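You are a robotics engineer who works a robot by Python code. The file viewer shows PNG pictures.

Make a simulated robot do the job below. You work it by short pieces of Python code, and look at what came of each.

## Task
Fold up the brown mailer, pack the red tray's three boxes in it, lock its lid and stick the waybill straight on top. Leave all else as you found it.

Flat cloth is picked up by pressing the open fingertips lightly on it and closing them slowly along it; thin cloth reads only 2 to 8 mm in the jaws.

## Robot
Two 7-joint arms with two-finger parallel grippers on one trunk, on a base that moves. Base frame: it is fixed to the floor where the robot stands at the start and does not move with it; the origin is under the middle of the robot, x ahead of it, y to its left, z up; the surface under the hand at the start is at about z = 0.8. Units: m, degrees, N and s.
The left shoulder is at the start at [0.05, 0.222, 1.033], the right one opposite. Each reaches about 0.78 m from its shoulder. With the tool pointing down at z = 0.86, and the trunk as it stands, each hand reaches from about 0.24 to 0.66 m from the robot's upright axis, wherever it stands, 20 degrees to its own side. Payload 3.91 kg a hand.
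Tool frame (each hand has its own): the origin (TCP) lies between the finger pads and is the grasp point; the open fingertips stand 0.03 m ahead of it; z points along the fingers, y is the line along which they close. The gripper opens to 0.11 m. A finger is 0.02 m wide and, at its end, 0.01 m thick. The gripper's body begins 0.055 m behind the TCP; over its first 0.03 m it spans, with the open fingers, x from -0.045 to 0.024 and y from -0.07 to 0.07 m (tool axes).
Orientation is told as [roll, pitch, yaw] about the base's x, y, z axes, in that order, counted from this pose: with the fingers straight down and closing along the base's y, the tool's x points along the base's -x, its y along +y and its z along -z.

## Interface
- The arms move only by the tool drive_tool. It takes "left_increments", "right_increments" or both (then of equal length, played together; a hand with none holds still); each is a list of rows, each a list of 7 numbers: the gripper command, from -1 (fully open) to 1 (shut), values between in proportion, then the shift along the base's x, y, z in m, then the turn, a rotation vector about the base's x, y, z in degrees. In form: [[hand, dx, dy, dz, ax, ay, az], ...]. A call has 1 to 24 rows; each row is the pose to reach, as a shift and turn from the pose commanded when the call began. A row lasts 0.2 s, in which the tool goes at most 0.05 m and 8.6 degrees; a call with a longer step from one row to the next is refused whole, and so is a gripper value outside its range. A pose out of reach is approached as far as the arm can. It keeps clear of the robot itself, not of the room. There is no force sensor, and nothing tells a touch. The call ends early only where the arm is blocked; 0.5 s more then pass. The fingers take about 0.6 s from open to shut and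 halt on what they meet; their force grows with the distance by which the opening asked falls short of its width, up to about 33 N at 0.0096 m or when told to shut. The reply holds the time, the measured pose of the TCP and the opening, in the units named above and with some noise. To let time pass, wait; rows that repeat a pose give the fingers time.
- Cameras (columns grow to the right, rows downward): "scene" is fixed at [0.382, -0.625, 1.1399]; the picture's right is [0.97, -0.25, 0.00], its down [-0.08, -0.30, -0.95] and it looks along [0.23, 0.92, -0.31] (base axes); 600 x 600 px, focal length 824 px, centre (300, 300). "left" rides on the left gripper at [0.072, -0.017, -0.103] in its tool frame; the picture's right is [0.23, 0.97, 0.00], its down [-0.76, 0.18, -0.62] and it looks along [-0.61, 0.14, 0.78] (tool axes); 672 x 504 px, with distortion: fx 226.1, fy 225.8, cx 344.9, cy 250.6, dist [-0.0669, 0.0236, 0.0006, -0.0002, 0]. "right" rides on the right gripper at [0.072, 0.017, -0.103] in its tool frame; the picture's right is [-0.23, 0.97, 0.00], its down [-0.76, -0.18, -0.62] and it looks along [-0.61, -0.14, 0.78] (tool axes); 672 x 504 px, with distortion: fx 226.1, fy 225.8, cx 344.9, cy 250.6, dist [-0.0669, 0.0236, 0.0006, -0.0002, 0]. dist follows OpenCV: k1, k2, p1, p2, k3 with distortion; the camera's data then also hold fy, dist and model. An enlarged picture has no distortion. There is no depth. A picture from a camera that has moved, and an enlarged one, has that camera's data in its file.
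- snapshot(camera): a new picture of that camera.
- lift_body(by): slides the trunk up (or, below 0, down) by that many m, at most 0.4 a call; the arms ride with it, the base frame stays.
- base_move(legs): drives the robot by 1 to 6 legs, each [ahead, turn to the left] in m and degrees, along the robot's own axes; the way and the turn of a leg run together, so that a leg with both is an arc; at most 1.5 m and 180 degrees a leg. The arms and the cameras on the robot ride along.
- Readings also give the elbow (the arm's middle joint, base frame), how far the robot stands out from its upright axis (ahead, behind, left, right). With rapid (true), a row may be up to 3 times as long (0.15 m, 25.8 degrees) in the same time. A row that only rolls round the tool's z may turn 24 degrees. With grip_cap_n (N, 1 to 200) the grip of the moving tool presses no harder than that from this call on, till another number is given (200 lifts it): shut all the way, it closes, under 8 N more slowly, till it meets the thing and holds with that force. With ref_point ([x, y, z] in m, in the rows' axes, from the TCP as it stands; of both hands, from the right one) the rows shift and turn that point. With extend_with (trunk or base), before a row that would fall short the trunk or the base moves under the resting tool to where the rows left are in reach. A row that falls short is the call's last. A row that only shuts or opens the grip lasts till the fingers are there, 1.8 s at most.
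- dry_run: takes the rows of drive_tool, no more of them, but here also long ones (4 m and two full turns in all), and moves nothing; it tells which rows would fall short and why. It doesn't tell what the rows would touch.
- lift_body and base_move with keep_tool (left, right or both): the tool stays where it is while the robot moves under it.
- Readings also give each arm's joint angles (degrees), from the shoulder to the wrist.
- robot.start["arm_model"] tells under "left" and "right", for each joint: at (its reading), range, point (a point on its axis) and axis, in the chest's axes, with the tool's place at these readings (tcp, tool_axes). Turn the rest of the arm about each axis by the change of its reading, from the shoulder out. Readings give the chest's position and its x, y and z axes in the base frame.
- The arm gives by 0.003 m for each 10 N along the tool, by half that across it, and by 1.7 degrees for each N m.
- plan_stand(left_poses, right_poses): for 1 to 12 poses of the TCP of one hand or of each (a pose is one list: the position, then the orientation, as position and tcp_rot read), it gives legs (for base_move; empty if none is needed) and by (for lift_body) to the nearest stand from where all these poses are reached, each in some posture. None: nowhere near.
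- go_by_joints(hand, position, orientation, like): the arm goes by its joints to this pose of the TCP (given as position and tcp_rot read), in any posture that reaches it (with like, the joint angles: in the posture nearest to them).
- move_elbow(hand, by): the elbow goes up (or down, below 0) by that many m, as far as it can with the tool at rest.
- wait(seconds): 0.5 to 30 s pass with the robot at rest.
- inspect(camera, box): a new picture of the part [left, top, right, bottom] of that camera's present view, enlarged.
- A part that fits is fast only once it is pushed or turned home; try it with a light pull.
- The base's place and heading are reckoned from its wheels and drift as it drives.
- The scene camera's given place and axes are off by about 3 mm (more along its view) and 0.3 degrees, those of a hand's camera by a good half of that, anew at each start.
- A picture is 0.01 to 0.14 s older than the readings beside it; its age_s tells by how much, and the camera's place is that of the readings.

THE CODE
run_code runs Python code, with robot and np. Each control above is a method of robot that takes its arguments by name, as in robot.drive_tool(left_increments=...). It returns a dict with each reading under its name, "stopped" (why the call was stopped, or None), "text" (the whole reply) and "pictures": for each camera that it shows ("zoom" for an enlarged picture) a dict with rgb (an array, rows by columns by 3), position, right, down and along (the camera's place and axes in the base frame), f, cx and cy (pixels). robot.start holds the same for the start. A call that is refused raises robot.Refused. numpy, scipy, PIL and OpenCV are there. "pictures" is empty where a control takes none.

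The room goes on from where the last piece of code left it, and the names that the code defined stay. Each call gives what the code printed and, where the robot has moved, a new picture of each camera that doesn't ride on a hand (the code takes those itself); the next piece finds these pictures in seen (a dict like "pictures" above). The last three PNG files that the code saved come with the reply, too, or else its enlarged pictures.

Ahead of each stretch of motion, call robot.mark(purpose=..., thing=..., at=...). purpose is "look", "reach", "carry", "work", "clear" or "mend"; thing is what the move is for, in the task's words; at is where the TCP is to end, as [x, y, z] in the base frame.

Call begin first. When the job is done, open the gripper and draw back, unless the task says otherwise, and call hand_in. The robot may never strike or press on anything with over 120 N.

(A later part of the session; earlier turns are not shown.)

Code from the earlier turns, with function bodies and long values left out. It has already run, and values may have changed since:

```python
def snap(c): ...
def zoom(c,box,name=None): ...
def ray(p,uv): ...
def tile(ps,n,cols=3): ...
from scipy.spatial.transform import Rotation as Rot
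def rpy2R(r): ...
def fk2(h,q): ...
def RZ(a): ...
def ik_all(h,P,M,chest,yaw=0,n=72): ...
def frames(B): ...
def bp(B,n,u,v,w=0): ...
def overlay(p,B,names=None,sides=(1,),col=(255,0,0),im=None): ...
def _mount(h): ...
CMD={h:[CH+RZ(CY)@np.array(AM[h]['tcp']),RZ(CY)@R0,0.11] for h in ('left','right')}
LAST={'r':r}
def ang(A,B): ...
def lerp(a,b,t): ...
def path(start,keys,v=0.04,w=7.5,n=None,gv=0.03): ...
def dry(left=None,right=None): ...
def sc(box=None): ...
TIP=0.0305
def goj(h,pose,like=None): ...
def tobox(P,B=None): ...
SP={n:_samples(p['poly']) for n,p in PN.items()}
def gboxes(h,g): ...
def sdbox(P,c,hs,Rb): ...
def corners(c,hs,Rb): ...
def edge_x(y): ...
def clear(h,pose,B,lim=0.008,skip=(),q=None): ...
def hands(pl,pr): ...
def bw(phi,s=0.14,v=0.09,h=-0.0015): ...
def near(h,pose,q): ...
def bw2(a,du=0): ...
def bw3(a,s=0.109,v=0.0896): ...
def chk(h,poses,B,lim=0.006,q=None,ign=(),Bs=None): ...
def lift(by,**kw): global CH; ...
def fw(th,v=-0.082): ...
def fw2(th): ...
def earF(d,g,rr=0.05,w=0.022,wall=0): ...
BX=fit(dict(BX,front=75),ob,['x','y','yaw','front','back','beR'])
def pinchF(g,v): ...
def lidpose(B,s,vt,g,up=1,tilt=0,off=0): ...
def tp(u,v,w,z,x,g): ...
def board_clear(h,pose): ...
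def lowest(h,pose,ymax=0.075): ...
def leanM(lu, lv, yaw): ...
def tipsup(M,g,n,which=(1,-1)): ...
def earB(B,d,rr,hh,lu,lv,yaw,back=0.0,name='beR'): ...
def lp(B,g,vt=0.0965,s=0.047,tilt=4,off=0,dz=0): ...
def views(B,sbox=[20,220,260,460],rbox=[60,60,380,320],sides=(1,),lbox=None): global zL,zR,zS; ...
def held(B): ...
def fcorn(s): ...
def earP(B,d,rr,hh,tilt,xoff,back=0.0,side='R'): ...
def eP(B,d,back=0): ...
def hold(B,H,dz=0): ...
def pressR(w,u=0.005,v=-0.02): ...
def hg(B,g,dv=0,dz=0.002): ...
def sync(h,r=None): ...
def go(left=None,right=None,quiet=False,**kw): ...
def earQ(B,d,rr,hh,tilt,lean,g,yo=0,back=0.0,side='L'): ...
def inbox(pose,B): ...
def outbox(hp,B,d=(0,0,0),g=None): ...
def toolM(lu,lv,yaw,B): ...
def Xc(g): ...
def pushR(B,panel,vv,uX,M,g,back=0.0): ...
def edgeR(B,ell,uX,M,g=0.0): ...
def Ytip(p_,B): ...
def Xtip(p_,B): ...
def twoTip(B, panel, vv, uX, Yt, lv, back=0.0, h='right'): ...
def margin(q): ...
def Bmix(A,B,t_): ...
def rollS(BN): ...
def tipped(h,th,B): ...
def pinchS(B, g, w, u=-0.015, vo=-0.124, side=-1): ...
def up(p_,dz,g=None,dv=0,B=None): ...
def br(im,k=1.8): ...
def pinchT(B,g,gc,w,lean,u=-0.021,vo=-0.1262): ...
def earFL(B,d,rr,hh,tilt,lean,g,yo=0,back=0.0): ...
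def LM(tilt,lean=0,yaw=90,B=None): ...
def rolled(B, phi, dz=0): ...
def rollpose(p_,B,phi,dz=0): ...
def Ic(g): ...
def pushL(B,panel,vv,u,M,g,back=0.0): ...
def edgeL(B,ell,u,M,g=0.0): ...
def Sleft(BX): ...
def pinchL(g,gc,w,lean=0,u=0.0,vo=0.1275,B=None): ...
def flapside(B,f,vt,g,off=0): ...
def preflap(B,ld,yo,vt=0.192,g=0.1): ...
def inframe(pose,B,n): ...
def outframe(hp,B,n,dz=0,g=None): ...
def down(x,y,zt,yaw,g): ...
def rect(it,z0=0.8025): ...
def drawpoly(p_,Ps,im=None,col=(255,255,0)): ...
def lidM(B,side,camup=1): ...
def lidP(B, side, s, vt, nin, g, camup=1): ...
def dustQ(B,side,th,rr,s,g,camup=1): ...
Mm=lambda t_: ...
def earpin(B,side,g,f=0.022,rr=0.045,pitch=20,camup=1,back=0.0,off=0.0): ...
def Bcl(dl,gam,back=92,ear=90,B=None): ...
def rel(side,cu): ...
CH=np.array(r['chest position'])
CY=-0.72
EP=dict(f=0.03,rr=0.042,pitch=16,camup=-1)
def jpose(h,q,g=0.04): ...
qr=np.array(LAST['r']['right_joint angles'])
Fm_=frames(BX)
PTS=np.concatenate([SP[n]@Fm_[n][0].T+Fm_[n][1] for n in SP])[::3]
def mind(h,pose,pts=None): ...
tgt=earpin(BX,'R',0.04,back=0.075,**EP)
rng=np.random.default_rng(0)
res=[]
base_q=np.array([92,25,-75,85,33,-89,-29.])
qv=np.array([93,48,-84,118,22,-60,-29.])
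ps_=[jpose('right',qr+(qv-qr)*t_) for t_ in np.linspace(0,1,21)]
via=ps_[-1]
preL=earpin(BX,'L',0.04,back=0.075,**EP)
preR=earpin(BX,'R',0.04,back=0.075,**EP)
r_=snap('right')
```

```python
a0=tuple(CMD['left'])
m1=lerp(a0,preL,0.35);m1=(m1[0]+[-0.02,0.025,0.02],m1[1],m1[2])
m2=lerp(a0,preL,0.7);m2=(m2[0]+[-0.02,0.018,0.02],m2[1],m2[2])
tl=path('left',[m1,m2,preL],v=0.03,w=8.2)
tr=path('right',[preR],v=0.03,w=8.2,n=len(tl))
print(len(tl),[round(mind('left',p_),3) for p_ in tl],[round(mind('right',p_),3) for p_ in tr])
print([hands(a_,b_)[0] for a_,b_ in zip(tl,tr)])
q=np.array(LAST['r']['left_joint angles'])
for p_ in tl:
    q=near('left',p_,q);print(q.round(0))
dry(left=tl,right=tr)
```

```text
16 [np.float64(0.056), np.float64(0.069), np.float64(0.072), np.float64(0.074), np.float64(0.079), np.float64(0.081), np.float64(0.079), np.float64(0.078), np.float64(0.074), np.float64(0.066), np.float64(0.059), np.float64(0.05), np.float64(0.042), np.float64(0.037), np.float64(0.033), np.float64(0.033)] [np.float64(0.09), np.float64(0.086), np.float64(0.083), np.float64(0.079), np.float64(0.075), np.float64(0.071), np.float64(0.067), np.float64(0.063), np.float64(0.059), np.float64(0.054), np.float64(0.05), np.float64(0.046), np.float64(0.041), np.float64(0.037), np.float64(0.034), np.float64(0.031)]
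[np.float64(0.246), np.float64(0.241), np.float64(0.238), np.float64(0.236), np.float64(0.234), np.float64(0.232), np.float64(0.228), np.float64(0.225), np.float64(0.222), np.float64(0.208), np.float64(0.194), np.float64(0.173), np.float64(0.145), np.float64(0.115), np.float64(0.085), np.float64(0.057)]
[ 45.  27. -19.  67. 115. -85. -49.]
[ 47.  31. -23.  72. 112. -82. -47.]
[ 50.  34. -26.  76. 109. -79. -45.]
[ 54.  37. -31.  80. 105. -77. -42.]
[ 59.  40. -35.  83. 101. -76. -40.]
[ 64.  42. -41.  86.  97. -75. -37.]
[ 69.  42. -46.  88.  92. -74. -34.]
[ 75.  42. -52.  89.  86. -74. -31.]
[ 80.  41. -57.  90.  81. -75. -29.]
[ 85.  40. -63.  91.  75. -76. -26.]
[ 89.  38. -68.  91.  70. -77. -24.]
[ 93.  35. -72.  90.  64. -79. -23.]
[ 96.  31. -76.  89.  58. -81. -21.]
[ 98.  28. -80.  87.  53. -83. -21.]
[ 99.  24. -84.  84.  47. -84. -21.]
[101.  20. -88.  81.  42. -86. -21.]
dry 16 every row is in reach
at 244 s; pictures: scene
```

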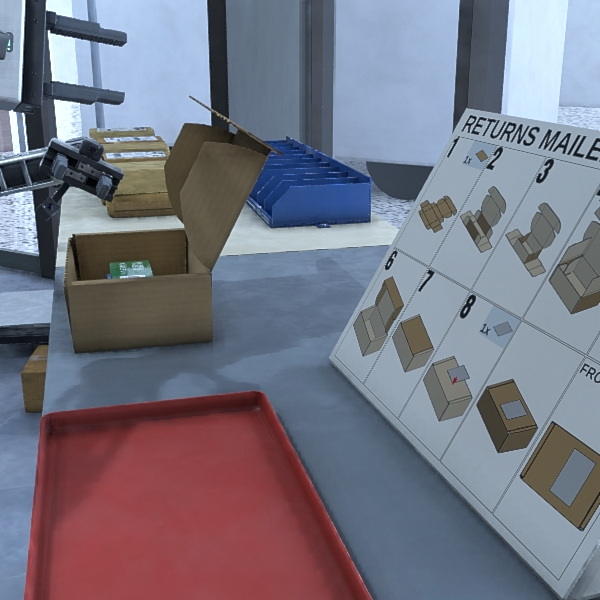

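```python
EPp=dict(EP,f=0.09)
preL=earpin(BX,'L',0.036,**EPp);preR=earpin(BX,'R',0.036,**EPp)
m1=lerp(a0,preL,0.35);m1=(m1[0]+[-0.025,0.02,0.02],m1[1],m1[2])
m2=lerp(a0,preL,0.7);m2=(m2[0]+[-0.025,0.012,0.02],m2[1],m2[2])
tl=path('left',[m1,m2,preL],v=0.03,w=8.2)
tr=path('right',[preR],v=0.03,w=8.2,n=len(tl))
print(min(mind('left',p_) for p_ in tl),min(mind('right',p_) for p_ in tr),hands(tl[-1],tr[-1]))
robot.mark(purpose='reach',thing='mailer lock ears',at=[float(x) for x in preL[0]])
r=go(left=tl,right=tr)
l=snap('left'); r_=snap('right');L2=l;R2=r_
tile([overlay(l,BX,im=br(l,1.3)),overlay(r_,BX,im=br(r_,1.3)),br(l,1.3),br(r_,1.3)],'w.png',2)
```

```text
0.02608248753954885 0.02608248763526184 (np.float64(0.099), 'right', 'wrist', 'wrist')
NOTE ["left joints allow a turn about the tool's z of: [160.0, -250.0]", "right joints allow a turn about the tool's z of: [260.0, -170.0]"]
t 248.3 stopped: None
  left [0.5044 0.537  1.0852] [58.0, 8.8, -77.3] gap 0.0361 dP mm [0.7 0.2 1. ] dR [ 0.2  0.1 -0. ] q [ 87  20 -69  80  27 -90 -33]
  right [0.4983 0.2316 1.0844] [-57.9, 8.4, 75.6] gap 0.036 dP mm [-1.1 -0.1  0.2] dR [ 0.3  0.1 -0.1] q [103  28 -93  84  44 -79 -22]
  chest [-0.1459, 0.4111, 1.0994]
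at 248 s; pictures: scene, w.png
```

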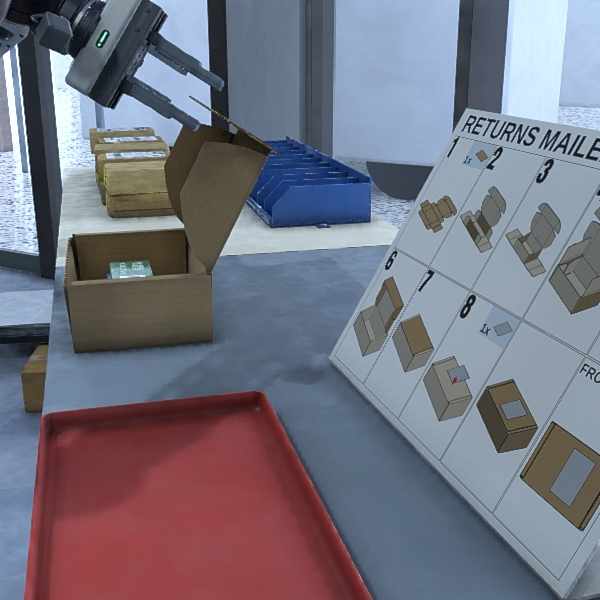

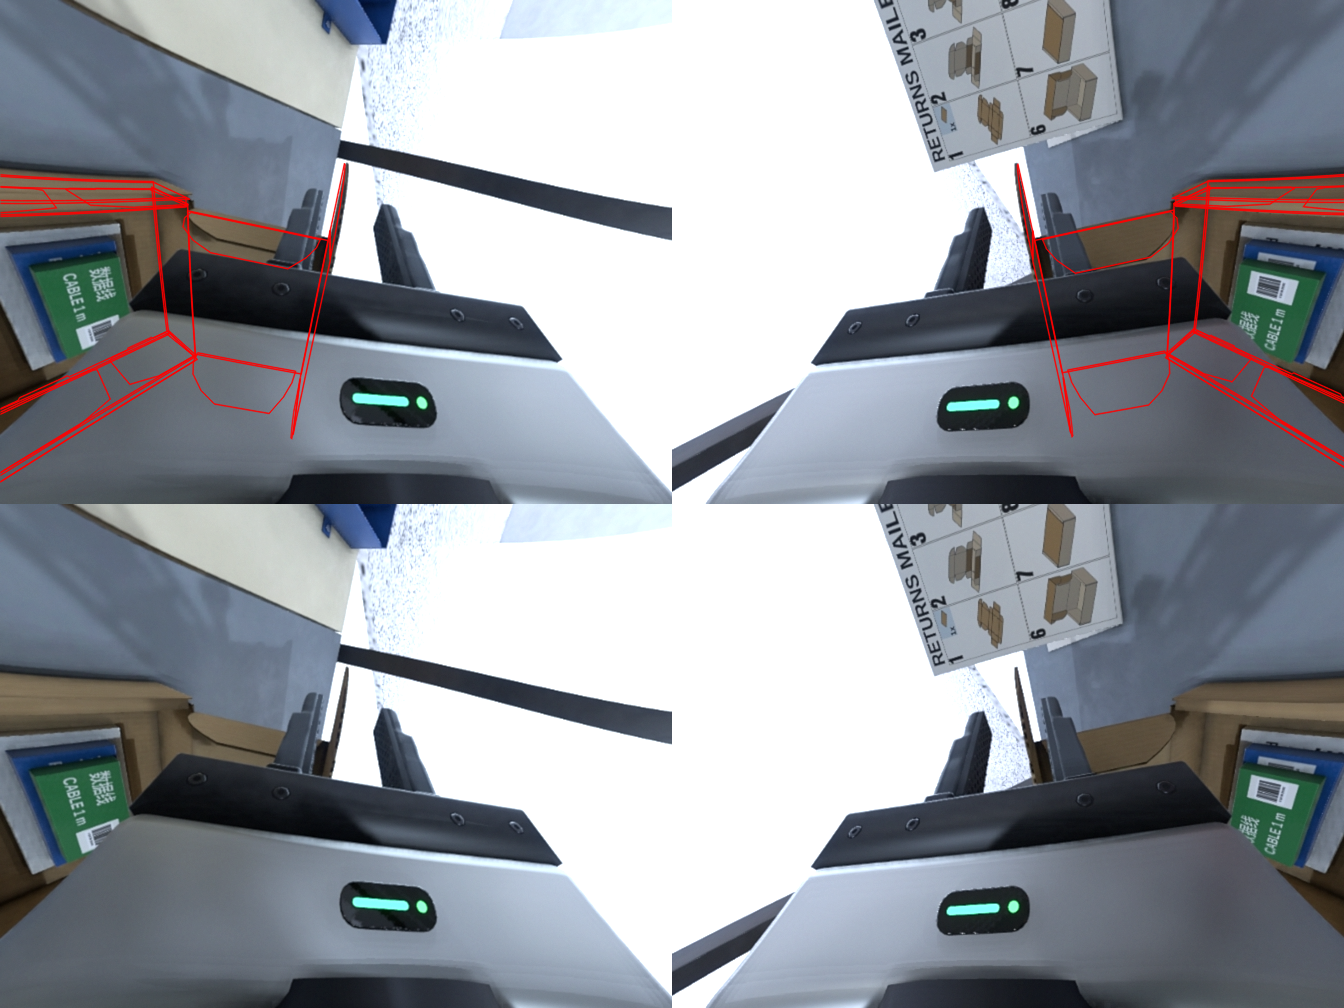

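```python
zl=zoom('left',[270,150,420,275]);zr=zoom('right',[275,150,425,275]);ZL2=zl;ZR2=zr
tile([overlay(zl,BX,names=['lockL','flap'],sides=(1,-1),im=br(zl,1.3)),overlay(zr,BX,names=['lockR','flap'],sides=(1,-1),im=br(zr,1.3)),br(zl,1.5),br(zr,1.5)],'w.png',2)
z=sc([170,70,290,190]);tile([overlay(z,BX,names=['lockR','flap','lockL'],sides=(1,-1)),z],'s.png',2)
```

```text
at 248 s; pictures: w.png, s.png
```

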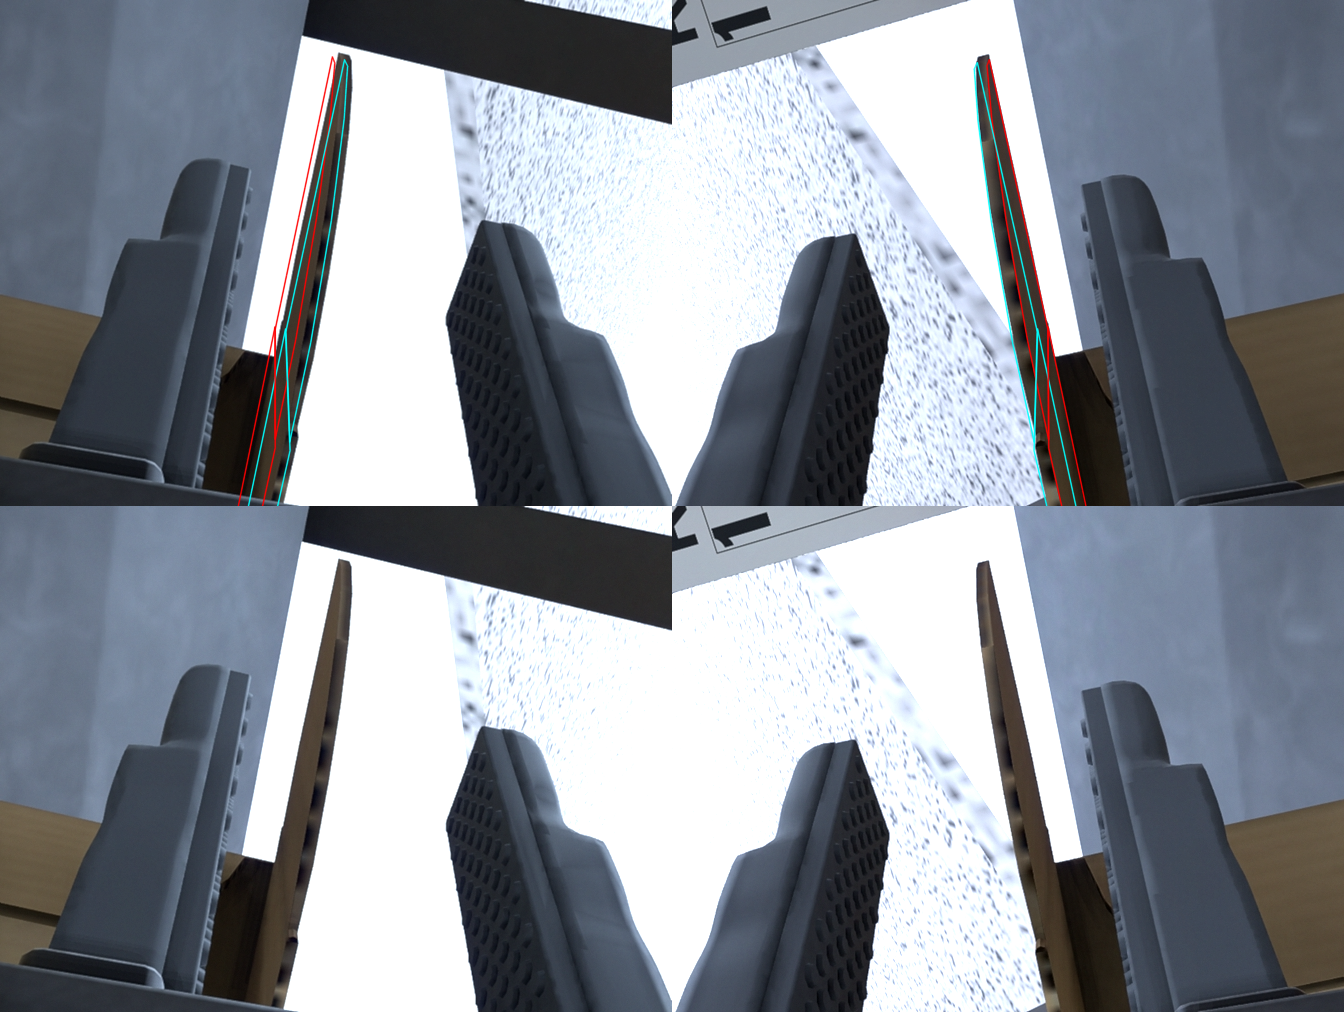

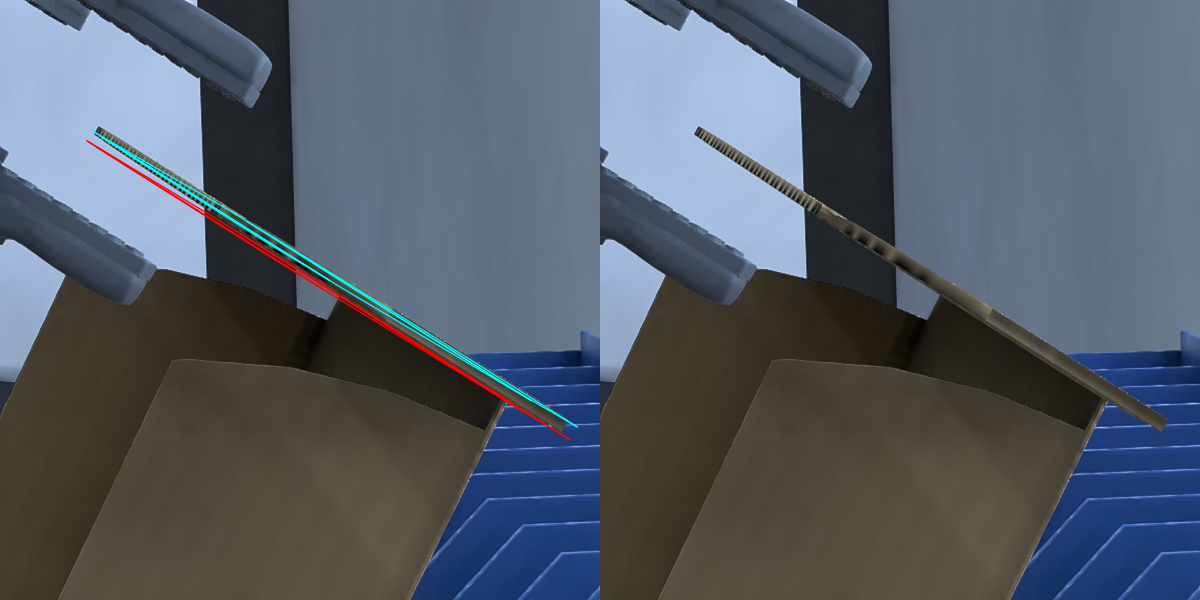

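```python
gl=earpin(BX,'L',0.02,off=-0.0005,**EP);gr=earpin(BX,'R',0.02,off=-0.0005,**EP)
gl[0][:]-=[0.0005,0,0.0007];gr[0][:]+=[0.0008,0,0]
tl=path('left',[gl],v=0.022);tr=path('right',[gr],v=0.022)
tl+=[(gl[0],gl[1],0.0)];tr+=[(gr[0],gr[1],0.0)]
robot.mark(purpose='reach',thing='mailer lock ears',at=[float(x) for x in gl[0]])
r=go(left=tl,right=tr)
zl=zoom('left',[270,100,440,275]);zr=zoom('right',[255,100,425,275]);ZL3=zl;ZR3=zr
tile([overlay(zl,BX,names=['lockL','flap'],sides=(1,-1),im=br(zl,1.3)),overlay(zr,BX,names=['lockR','flap'],sides=(1,-1),im=br(zr,1.3)),br(zl,1.5),br(zr,1.5)],'w.png',2)
```

```text
NOTE ["left joints allow a turn about the tool's z of: [150.0, -250.0]", "right joints allow a turn about the tool's z of: [260.0, -160.0]"]
t 250.8 stopped: None
  left [0.5541 0.5358 1.0521] [57.8, 8.8, -77.7] gap 0.0021 dP mm [ 0.4 -0.3  0.8] dR [ 0.1  0.3 -0.4] q [ 85  14 -70  65  25 -79 -36]
  right [0.5502 0.2295 1.0521] [-58.0, 8.8, 75.4] gap 0.0021 dP mm [-0.6 -1.5  0.1] dR [-0.2  0.1 -0.3] q [ 98  22 -94  68  42 -71 -26]
  chest [-0.1459, 0.4111, 1.0994]
at 251 s; pictures: scene, w.png
```

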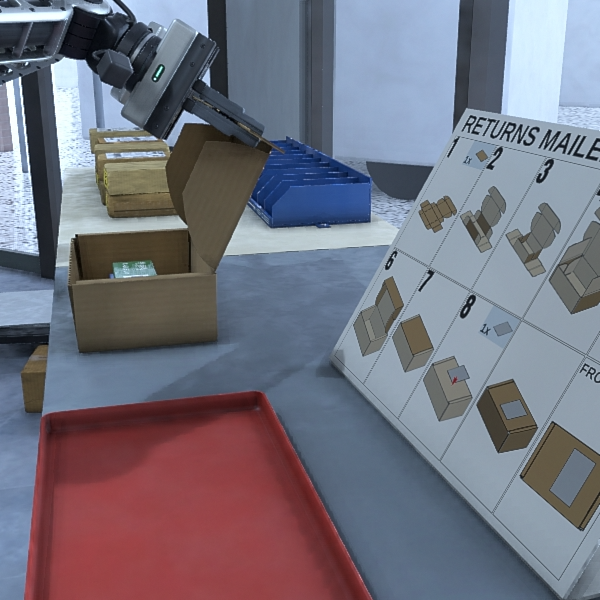

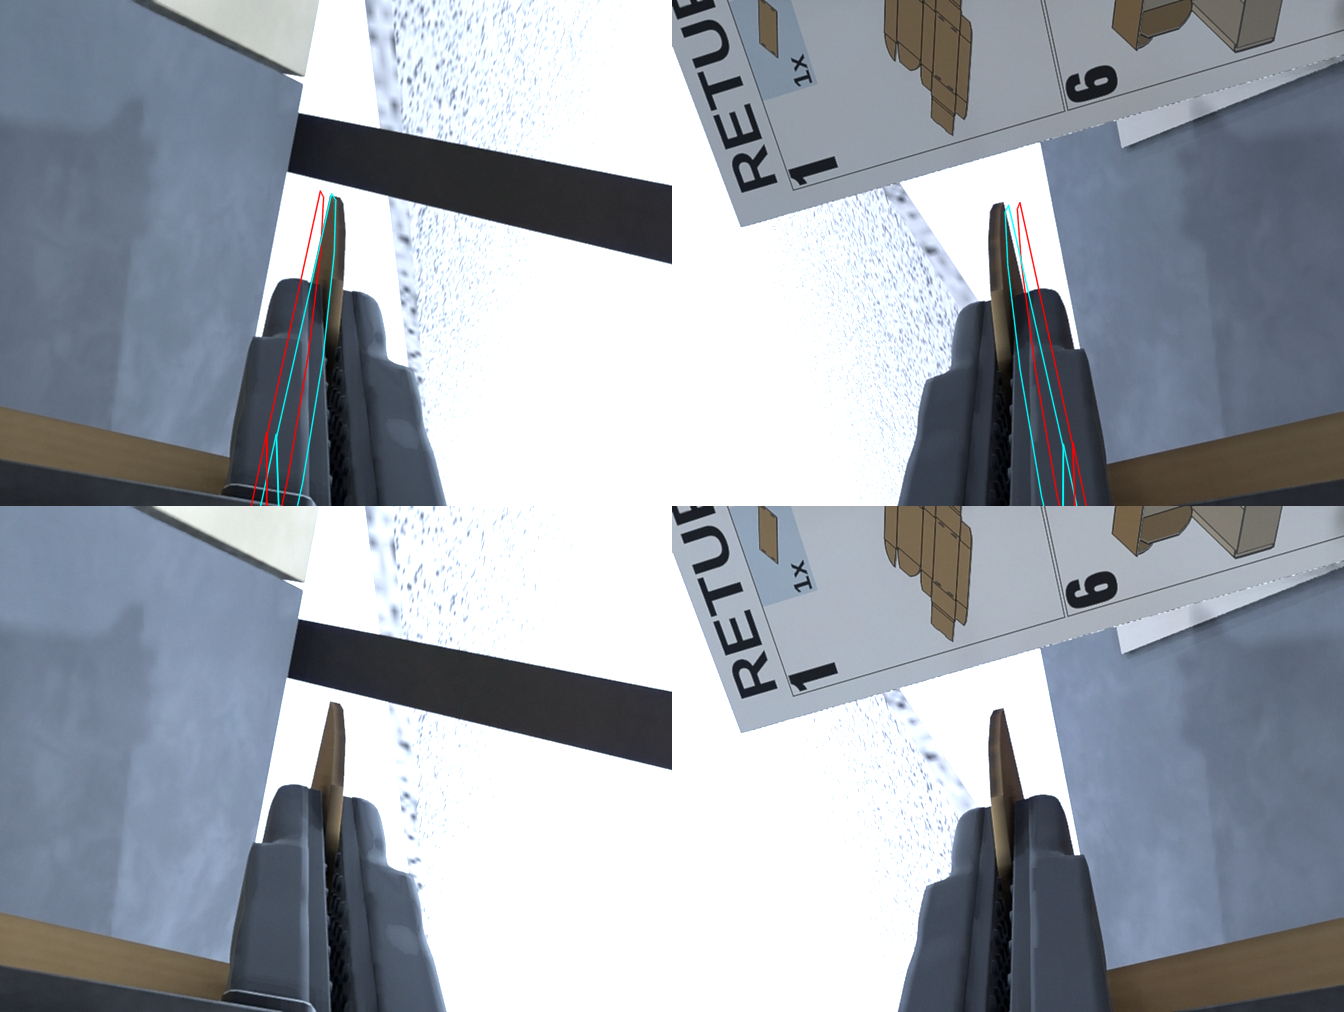

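```python
def meas(h,r=None):
    r=r or LAST['r'];return (np.array(r[h+'_position']),rpy2R(r[h+'_tcp_rot']),r[h+'_finger_gap'])
def toolpose_from_pic(p_,h):
    o,C=_mount(h);return o,C
for h,zz,uv in (('left',ZL3,(336,198)),('right',ZR3,(326,204))):
    P,M,g=meas(h);o,C=_mount(h)
    print(h,'cam in tool',(M.T@(zz['position']-P)).round(4),o,zz['f'])
    d=M.T@ray(zz,uv);oc=M.T@(zz['position']-P)
    for zt in (0.05,0.06,0.07): print('   ',(oc+d*(zt-oc[2])/d[2]).round(4))
    print('   model tip',(M.T@(bp(BX,'lock'+h[0].upper(),0.322,0.191*(1 if h=='left' else -1))-P)).round(4))
ims=[]
for h,zz in (('left',ZL3),('right',ZR3)):
    P,M,g=meas(h);im=br(zz,1.5)
    for sg in (1,-1):
        im=drawpoly(zz,np.array([[0.01,sg*0.0015,-0.04],[0.01,sg*0.0015,0.0305],[0.01,sg*0.011,0.0305],[0.01,sg*0.011,0.005]])@M.T+P,im=np.ascontiguousarray(im))
    ims.append(im)
tile(ims,'w.png',2)
```

```text
left cam in tool [ 0.0728 -0.0172 -0.1048] [ 0.072 -0.017 -0.103] 631.3
    [0.0255 0.0012 0.05  ]
    [0.0224 0.0023 0.06  ]
    [0.0194 0.0035 0.07  ]
   model tip [ 0.0229 -0.0005  0.0613]
right cam in tool [ 0.0734  0.0149 -0.1044] [ 0.072  0.017 -0.103] 632.2
    [ 0.0249 -0.0021  0.05  ]
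    [ 0.0217 -0.0032  0.06  ]
    [ 0.0186 -0.0043  0.07  ]
   model tip [0.0207 0.0007 0.0608]
at 251 s; pictures: w.png
```

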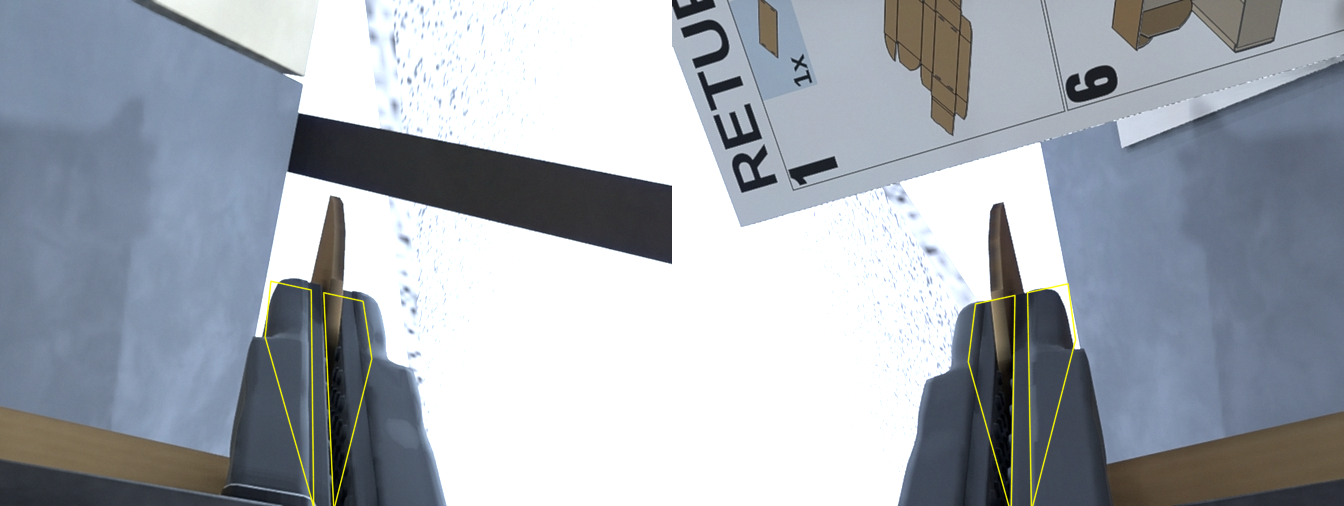

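```python
def tool_of(p_,h):
    # tool pose implied by the picture's camera data and the nominal mount
    o,C=_mount(h);Cw=np.stack([p_['right'],p_['down'],p_['along']],1);M=Cw@C.T
    return p_['position']-M@o,M
ims=[]
for h,zz,g in (('left',ZL2,0.036),('right',ZR2,0.036),('left',ZL3,0.003),('right',ZR3,0.003)):
    P,M=tool_of(zz,h);im=br(zz,1.5)
    if g<0.01: print(h,P.round(4),meas(h)[0],np.degrees(Rot.from_matrix(M.T@meas(h)[1]).as_rotvec()).round(2))
    for sg in (1,-1):
        im=drawpoly(zz,np.array([[0.01,sg*g/2,-0.04],[0.01,sg*g/2,0.0305],[-0.01,sg*g/2,0.0305],[-0.01,sg*g/2,-0.04]])@M.T+P,im=np.ascontiguousarray(im))
    ims.append(im)
tile(ims,'w.png',2)
print(robot.start['pictures']['left']['position'],robot.start['left_position'],_mount('left'))
```

```text
left [0.5523 0.536  1.053 ] [0.5541 0.5358 1.0521] [-0.01  0.05  0.04]
right [0.5498 0.2283 1.0546] [0.5502 0.2295 1.0521] [ 0.12 -0.09 -0.02]
[0.2684 0.3974 1.0369] [0.3405, 0.414, 0.9331] (array([ 0.072, -0.017, -0.103]), array([[ 0.2277, -0.7604, -0.6082],
       [ 0.9737,  0.1779,  0.1422],
       [ 0.0001, -0.6246,  0.781 ]]))
at 251 s; pictures: w.png
```

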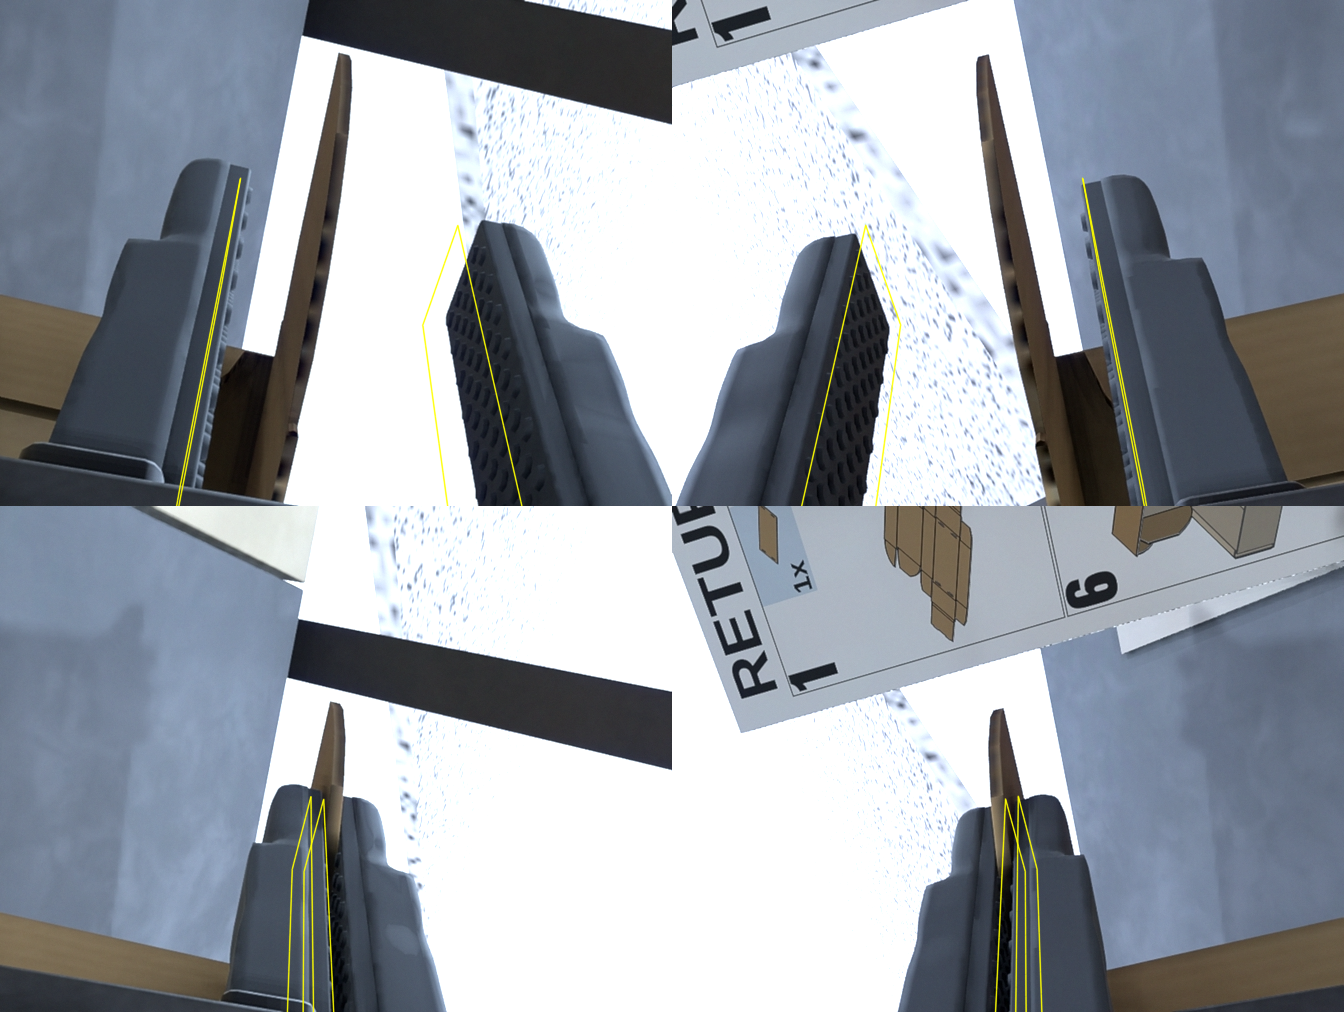

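```python
z=sc([50,200,240,370]);b_=dict(BX,x=BX['x']+0.004,lid=-26)
tile([overlay(z,b_,names=['outR','topR','topL','front','outL'],sides=(-1,)),z],'s.png',2)
l=snap('left'); r_=snap('right')
zl=zoom('left',[0,130,260,325]);zr=zoom('right',[412,130,672,325])
tile([overlay(zl,b_,names=['outL','topL','back'],sides=(-1,),im=br(zl,1.3)),overlay(zr,b_,names=['outR','topR','back'],sides=(-1,),im=br(zr,1.3))],'w.png',2)
```

```text
at 251 s; pictures: s.png, w.png
```

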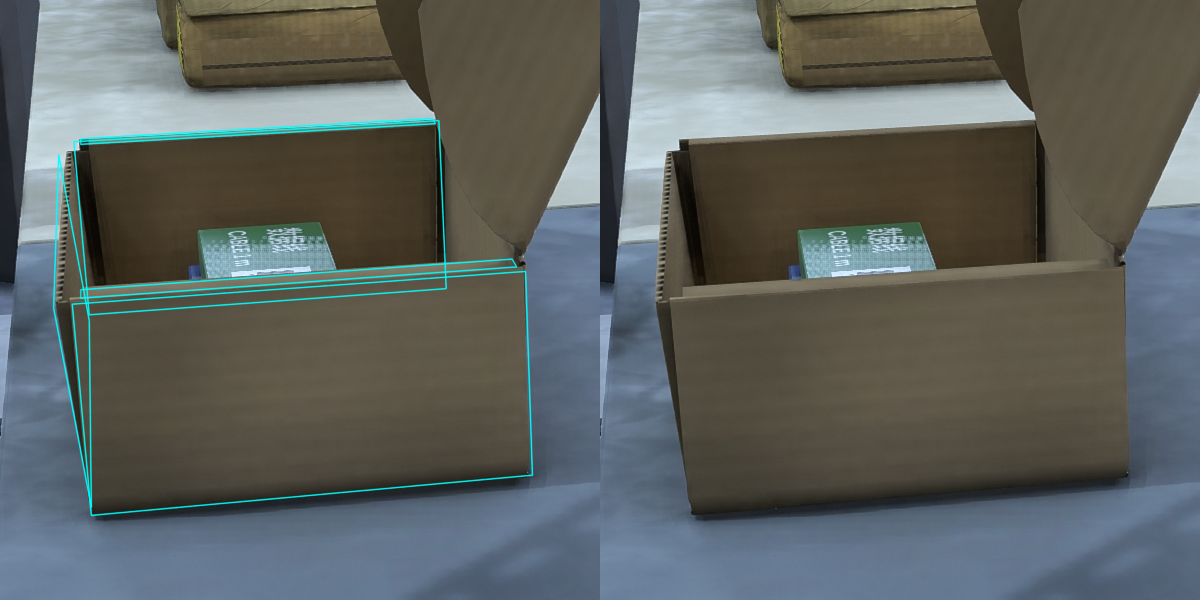

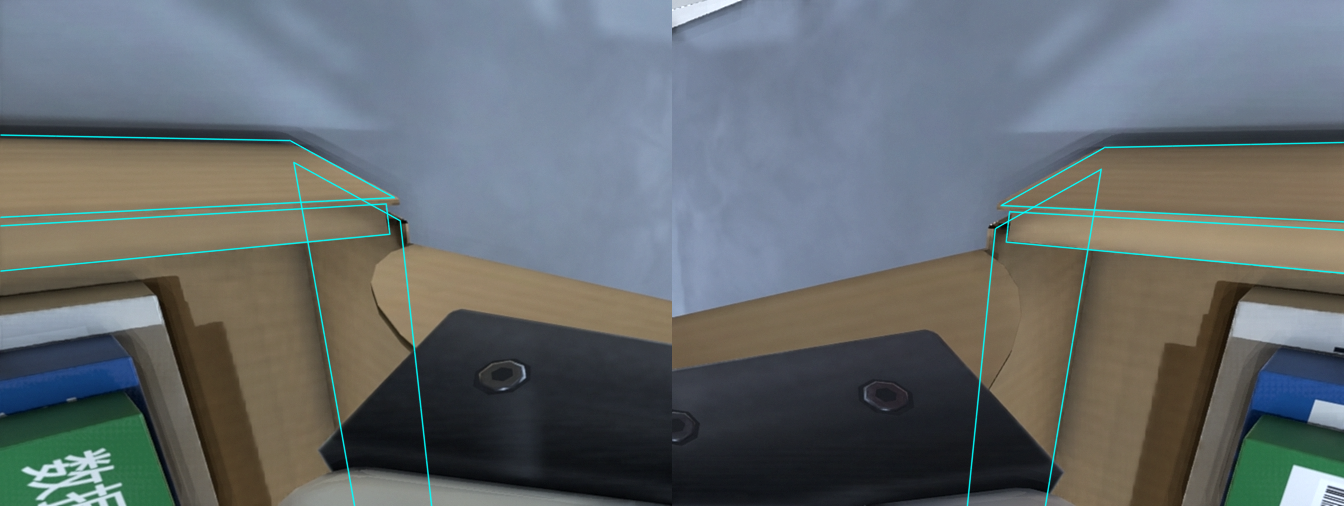

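```python
BF=dict(BX)                      # frame in which the flap is held
BX.update(x=BX['x']+0.004,lid=-26,flap=84)
es=np.linspace(0,90,12)[1:]
Bs=[dict(BF,lockL=e,lockR=e) for e in es]
dl_=CMD['left'][0]-earpin(BF,'L',0,**EP)[0];dr_=CMD['right'][0]-earpin(BF,'R',0,**EP)[0];print(dl_,dr_)
tl=[earpin(b_,'L',0.0,**EP) for b_ in Bs];tr=[earpin(b_,'R',0.0,**EP) for b_ in Bs]
chk('left',tl,BF,Bs=Bs,ign=[('f','lock')],lim=0.004);chk('right',tr,BF,Bs=Bs,ign=[('f','lock')],lim=0.004)
print([hands(a_,b_)[0] for a_,b_ in zip(tl,tr)])
robot.mark(purpose='work',thing='mailer lock ears',at=[float(x) for x in tl[-1][0]])
r=go(left=tl,right=tr)
BF.update(lockL=90,lockR=90);BX.update(lockL=90,lockR=90)
l=snap('left'); r_=snap('right');z=sc([130,70,330,270])
tile([overlay(l,BF,names=['lockL','lockR','flap'],im=br(l,1.3)),overlay(r_,BF,names=['lockL','lockR','flap'],im=br(r_,1.3)),br(l,1.5),br(r_,1.5)],'w.png',2)
tile([overlay(z,BF,names=['lockR','flap','lid']),z],'s.png',2)
```

```text
[-0.0002 -0.     -0.0003] [ 0.0011 -0.      0.0004]
left 9 [ 70.  -2. -25.  62.   8. -89.  15.] [('f-mid', 'dustL', 2)]
left 10 [ 69.  -4. -20.  62.   6. -89.  20.] [('f-tip', 'dustL', 2), ('f-mid', 'dustL', -1)]
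right 10 [100.  22. -94.  65.  69. -64.  49.] [('f+mid', 'dustR', 2)]
[np.float64(0.088), np.float64(0.081), np.float64(0.076), np.float64(0.075), np.float64(0.078), np.float64(0.083), np.float64(0.092), np.float64(0.104), np.float64(0.109), np.float64(0.11), np.float64(0.114)]
NOTE ["left joints allow a turn about the tool's z of: [220.0, -170.0]", "right joints allow a turn about the tool's z of: [180.0, -220.0]"]
t 253.4 stopped: None
  left [0.5357 0.5011 1.0252] [-0.2, -40.9, -0.9] gap 0.0021 dP mm [ 0.5 -1.7  1.8] dR [-0.1  0.1 -0.2] q [ 76   7 -43  62  28 -85  32]
  right [0.5322 0.2655 1.0237] [-0.3, -41.1, -0.8] gap 0.0021 dP mm [0.3 0.7 0.3] dR [-0.2 -0.1 -0.2] q [ 87  21 -71  65  52 -75  42]
  chest [-0.1459, 0.4109, 1.0994]
at 253 s; pictures: scene, w.png, s.png
```

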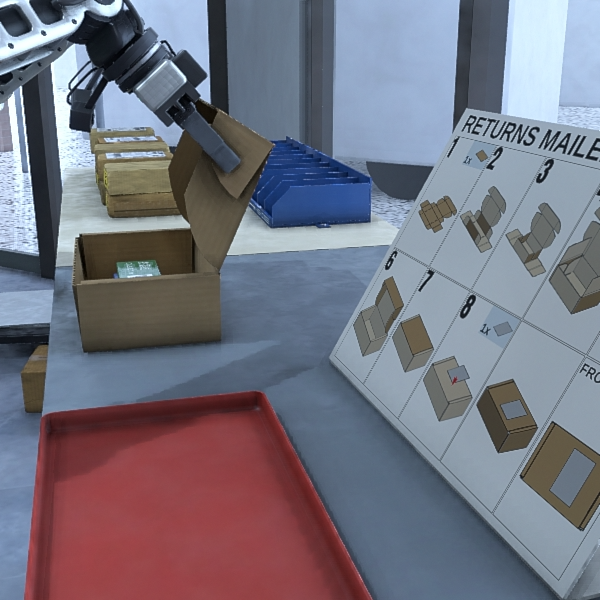

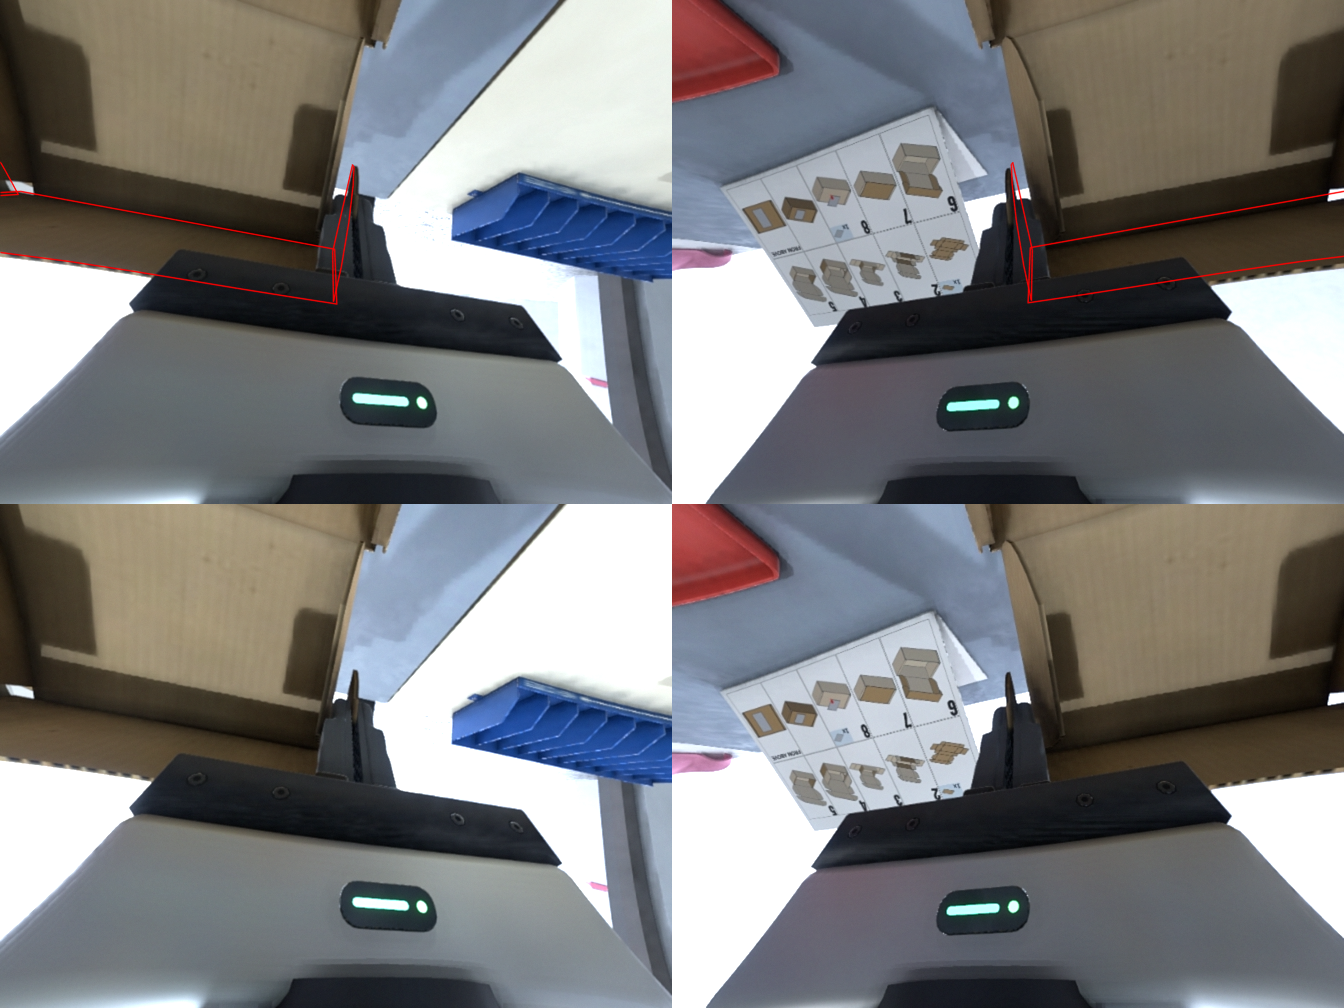

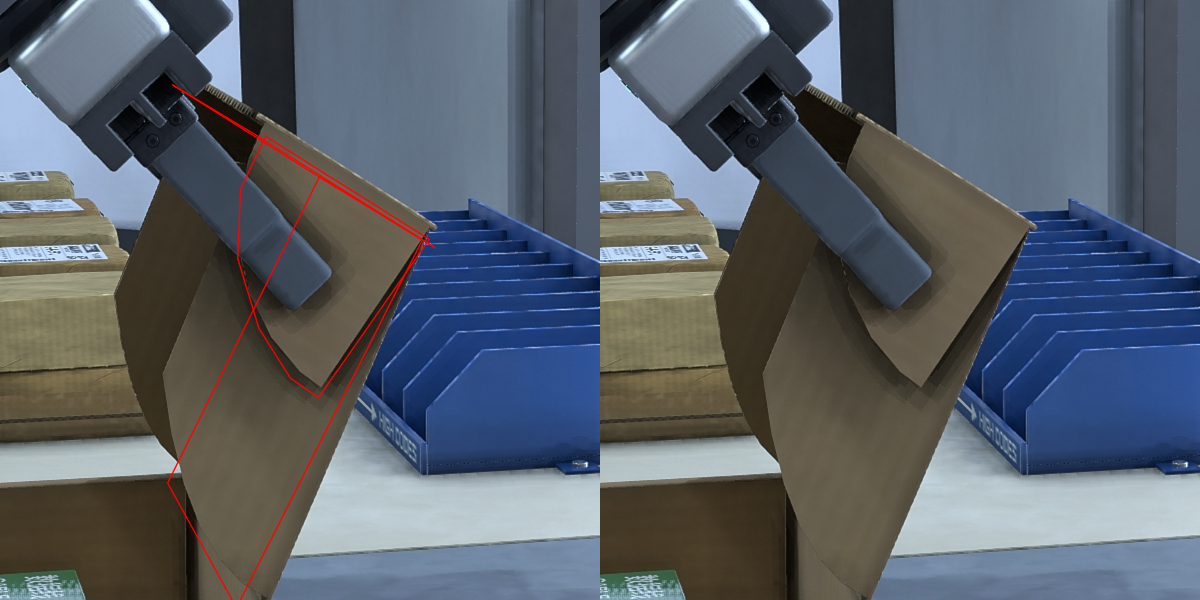

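```python
z1=sc([205,110,285,205]);z2=sc([170,235,250,355]);z3=sc([60,220,140,360])
tile([br(z1,1.6),br(z2,1.8),br(z3,1.8)],'w.png',3);print(z1['rgb'].shape,z2['rgb'].shape)
```

```text
(600, 600, 3) (600, 600, 3)
at 253 s; pictures: w.png
```

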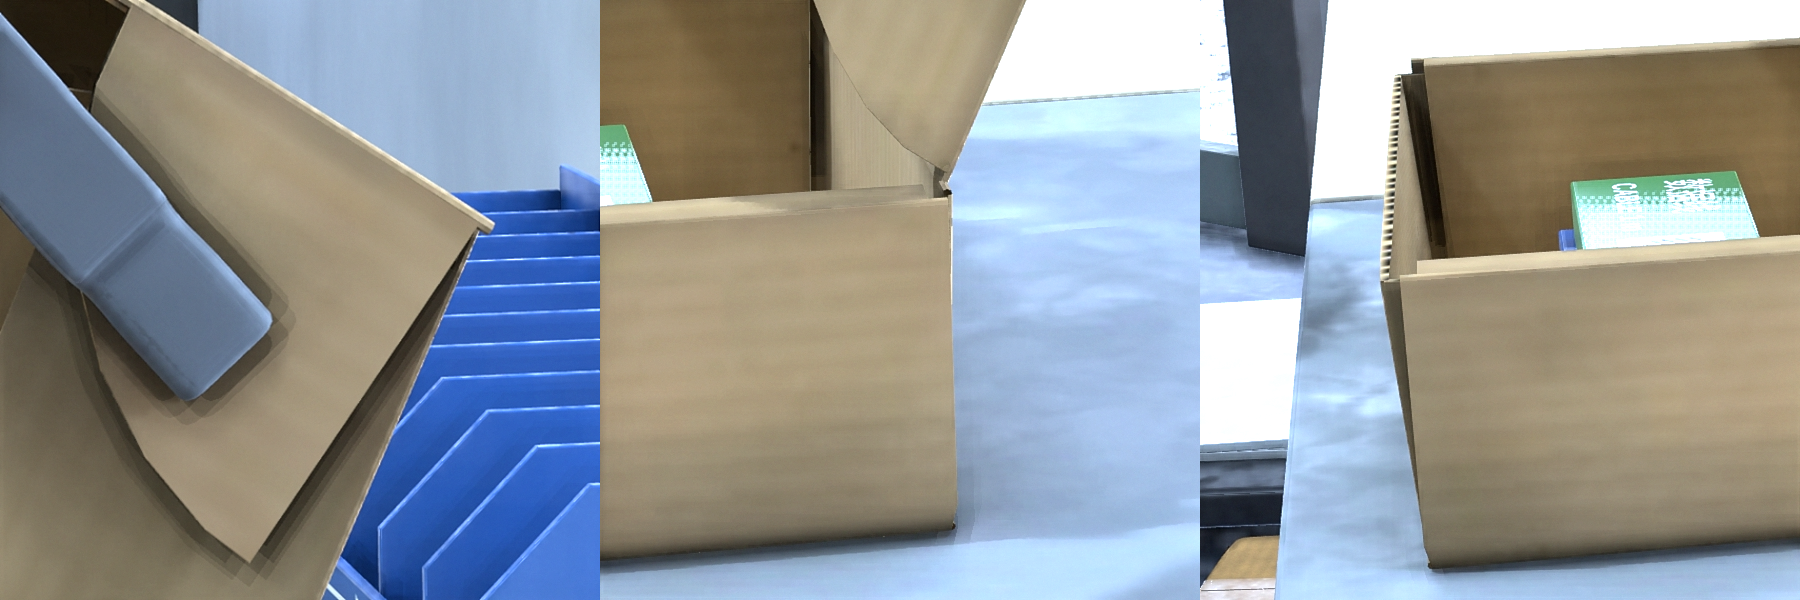

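```python
def onv(p_,uv,v,B=None):
    B=B or BX;o=tobox(p_['position'],B);d=RZ(-B['yaw'])@ray(p_,uv);return o+d*(v-o[1])/d[1]
pts={'T':(z1,(248,561),-0.1205),'Fcorner':(z1,(492,228),-0.119),'earTop':(z1,(477,231),-0.1205),'earOut':(z1,(126,3),-0.1205),'p2':(z1,(203,527),-0.1205),'p3':(z1,(143,457),-0.1205),'p4':(z1,(100,372),-0.1205),
'fingA':(z1,(274,320),-0.127),'fingB':(z1,(189,403),-0.127),
'H':(z2,(345,187),-0.1155),'outTB':(z2,(349,197),-0.124),'outBB':(z2,(355,528),-0.1225),'stripB':(z2,(324,185),-0.112),
'outTF':(z3,(200,277),-0.124),'outBF':(z3,(229,569),-0.1225),'stripF':(z3,(217,262),-0.112),'stripF2':(z3,(217,274),-0.1225),'frontTop':(z3,(181,281),-0.1155),'frontTopL':(z3,(195,75),0.1155)}
PM={}
for k,(p_,uv,v_) in pts.items(): PM[k]=onv(p_,uv,v_);print(k,PM[k].round(4))
P,M,g=meas('right');print('tips',tobox(P+M@[0.0105,0,TIP]).round(4),tobox(P+M@[-0.0105,0,TIP]).round(4))
print('model T',tobox(bp(BF,'lockR',0.322,-0.191)).round(4),'F',tobox(bp(BF,'flap',0.3153,-0.119)).round(4))
print('L',np.linalg.norm((PM['Fcorner']-PM['H'])[[0,2]]))
```

```text
T [ 0.1061 -0.1205  0.1676]
Fcorner [ 0.1516 -0.119   0.2246]
earTop [ 0.1485 -0.1205  0.2244]
earOut [ 0.0874 -0.1205  0.2652]
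p2 [ 0.0982 -0.1205  0.1741]
p3 [ 0.0879 -0.1205  0.187 ]
p4 [ 0.0808 -0.1205  0.2023]
fingA [ 0.1106 -0.127   0.2111]
fingB [ 0.0952 -0.127   0.1973]
H [ 0.0841 -0.1155  0.0818]
outTB [ 0.0836 -0.124   0.0818]
outBB [ 0.0827 -0.1225  0.0003]
stripB [ 0.0797 -0.112   0.0816]
outTF [-0.0752 -0.124   0.0819]
outBF [-0.0744 -0.1225  0.0007]
stripF [-0.0709 -0.112   0.0821]
stripF2 [-0.0709 -0.1225  0.0819]
frontTop [-0.0802 -0.1155  0.0787]
frontTopL [-0.0766  0.1155  0.0784]
tips [ 0.0948 -0.1185  0.1943] [ 0.1107 -0.1185  0.2081]
model T [ 0.1056 -0.1191  0.163 ] F [ 0.1505 -0.1191  0.2197]
L 0.1579822654317844
at 253 s; pictures: none, as the robot has not moved
```

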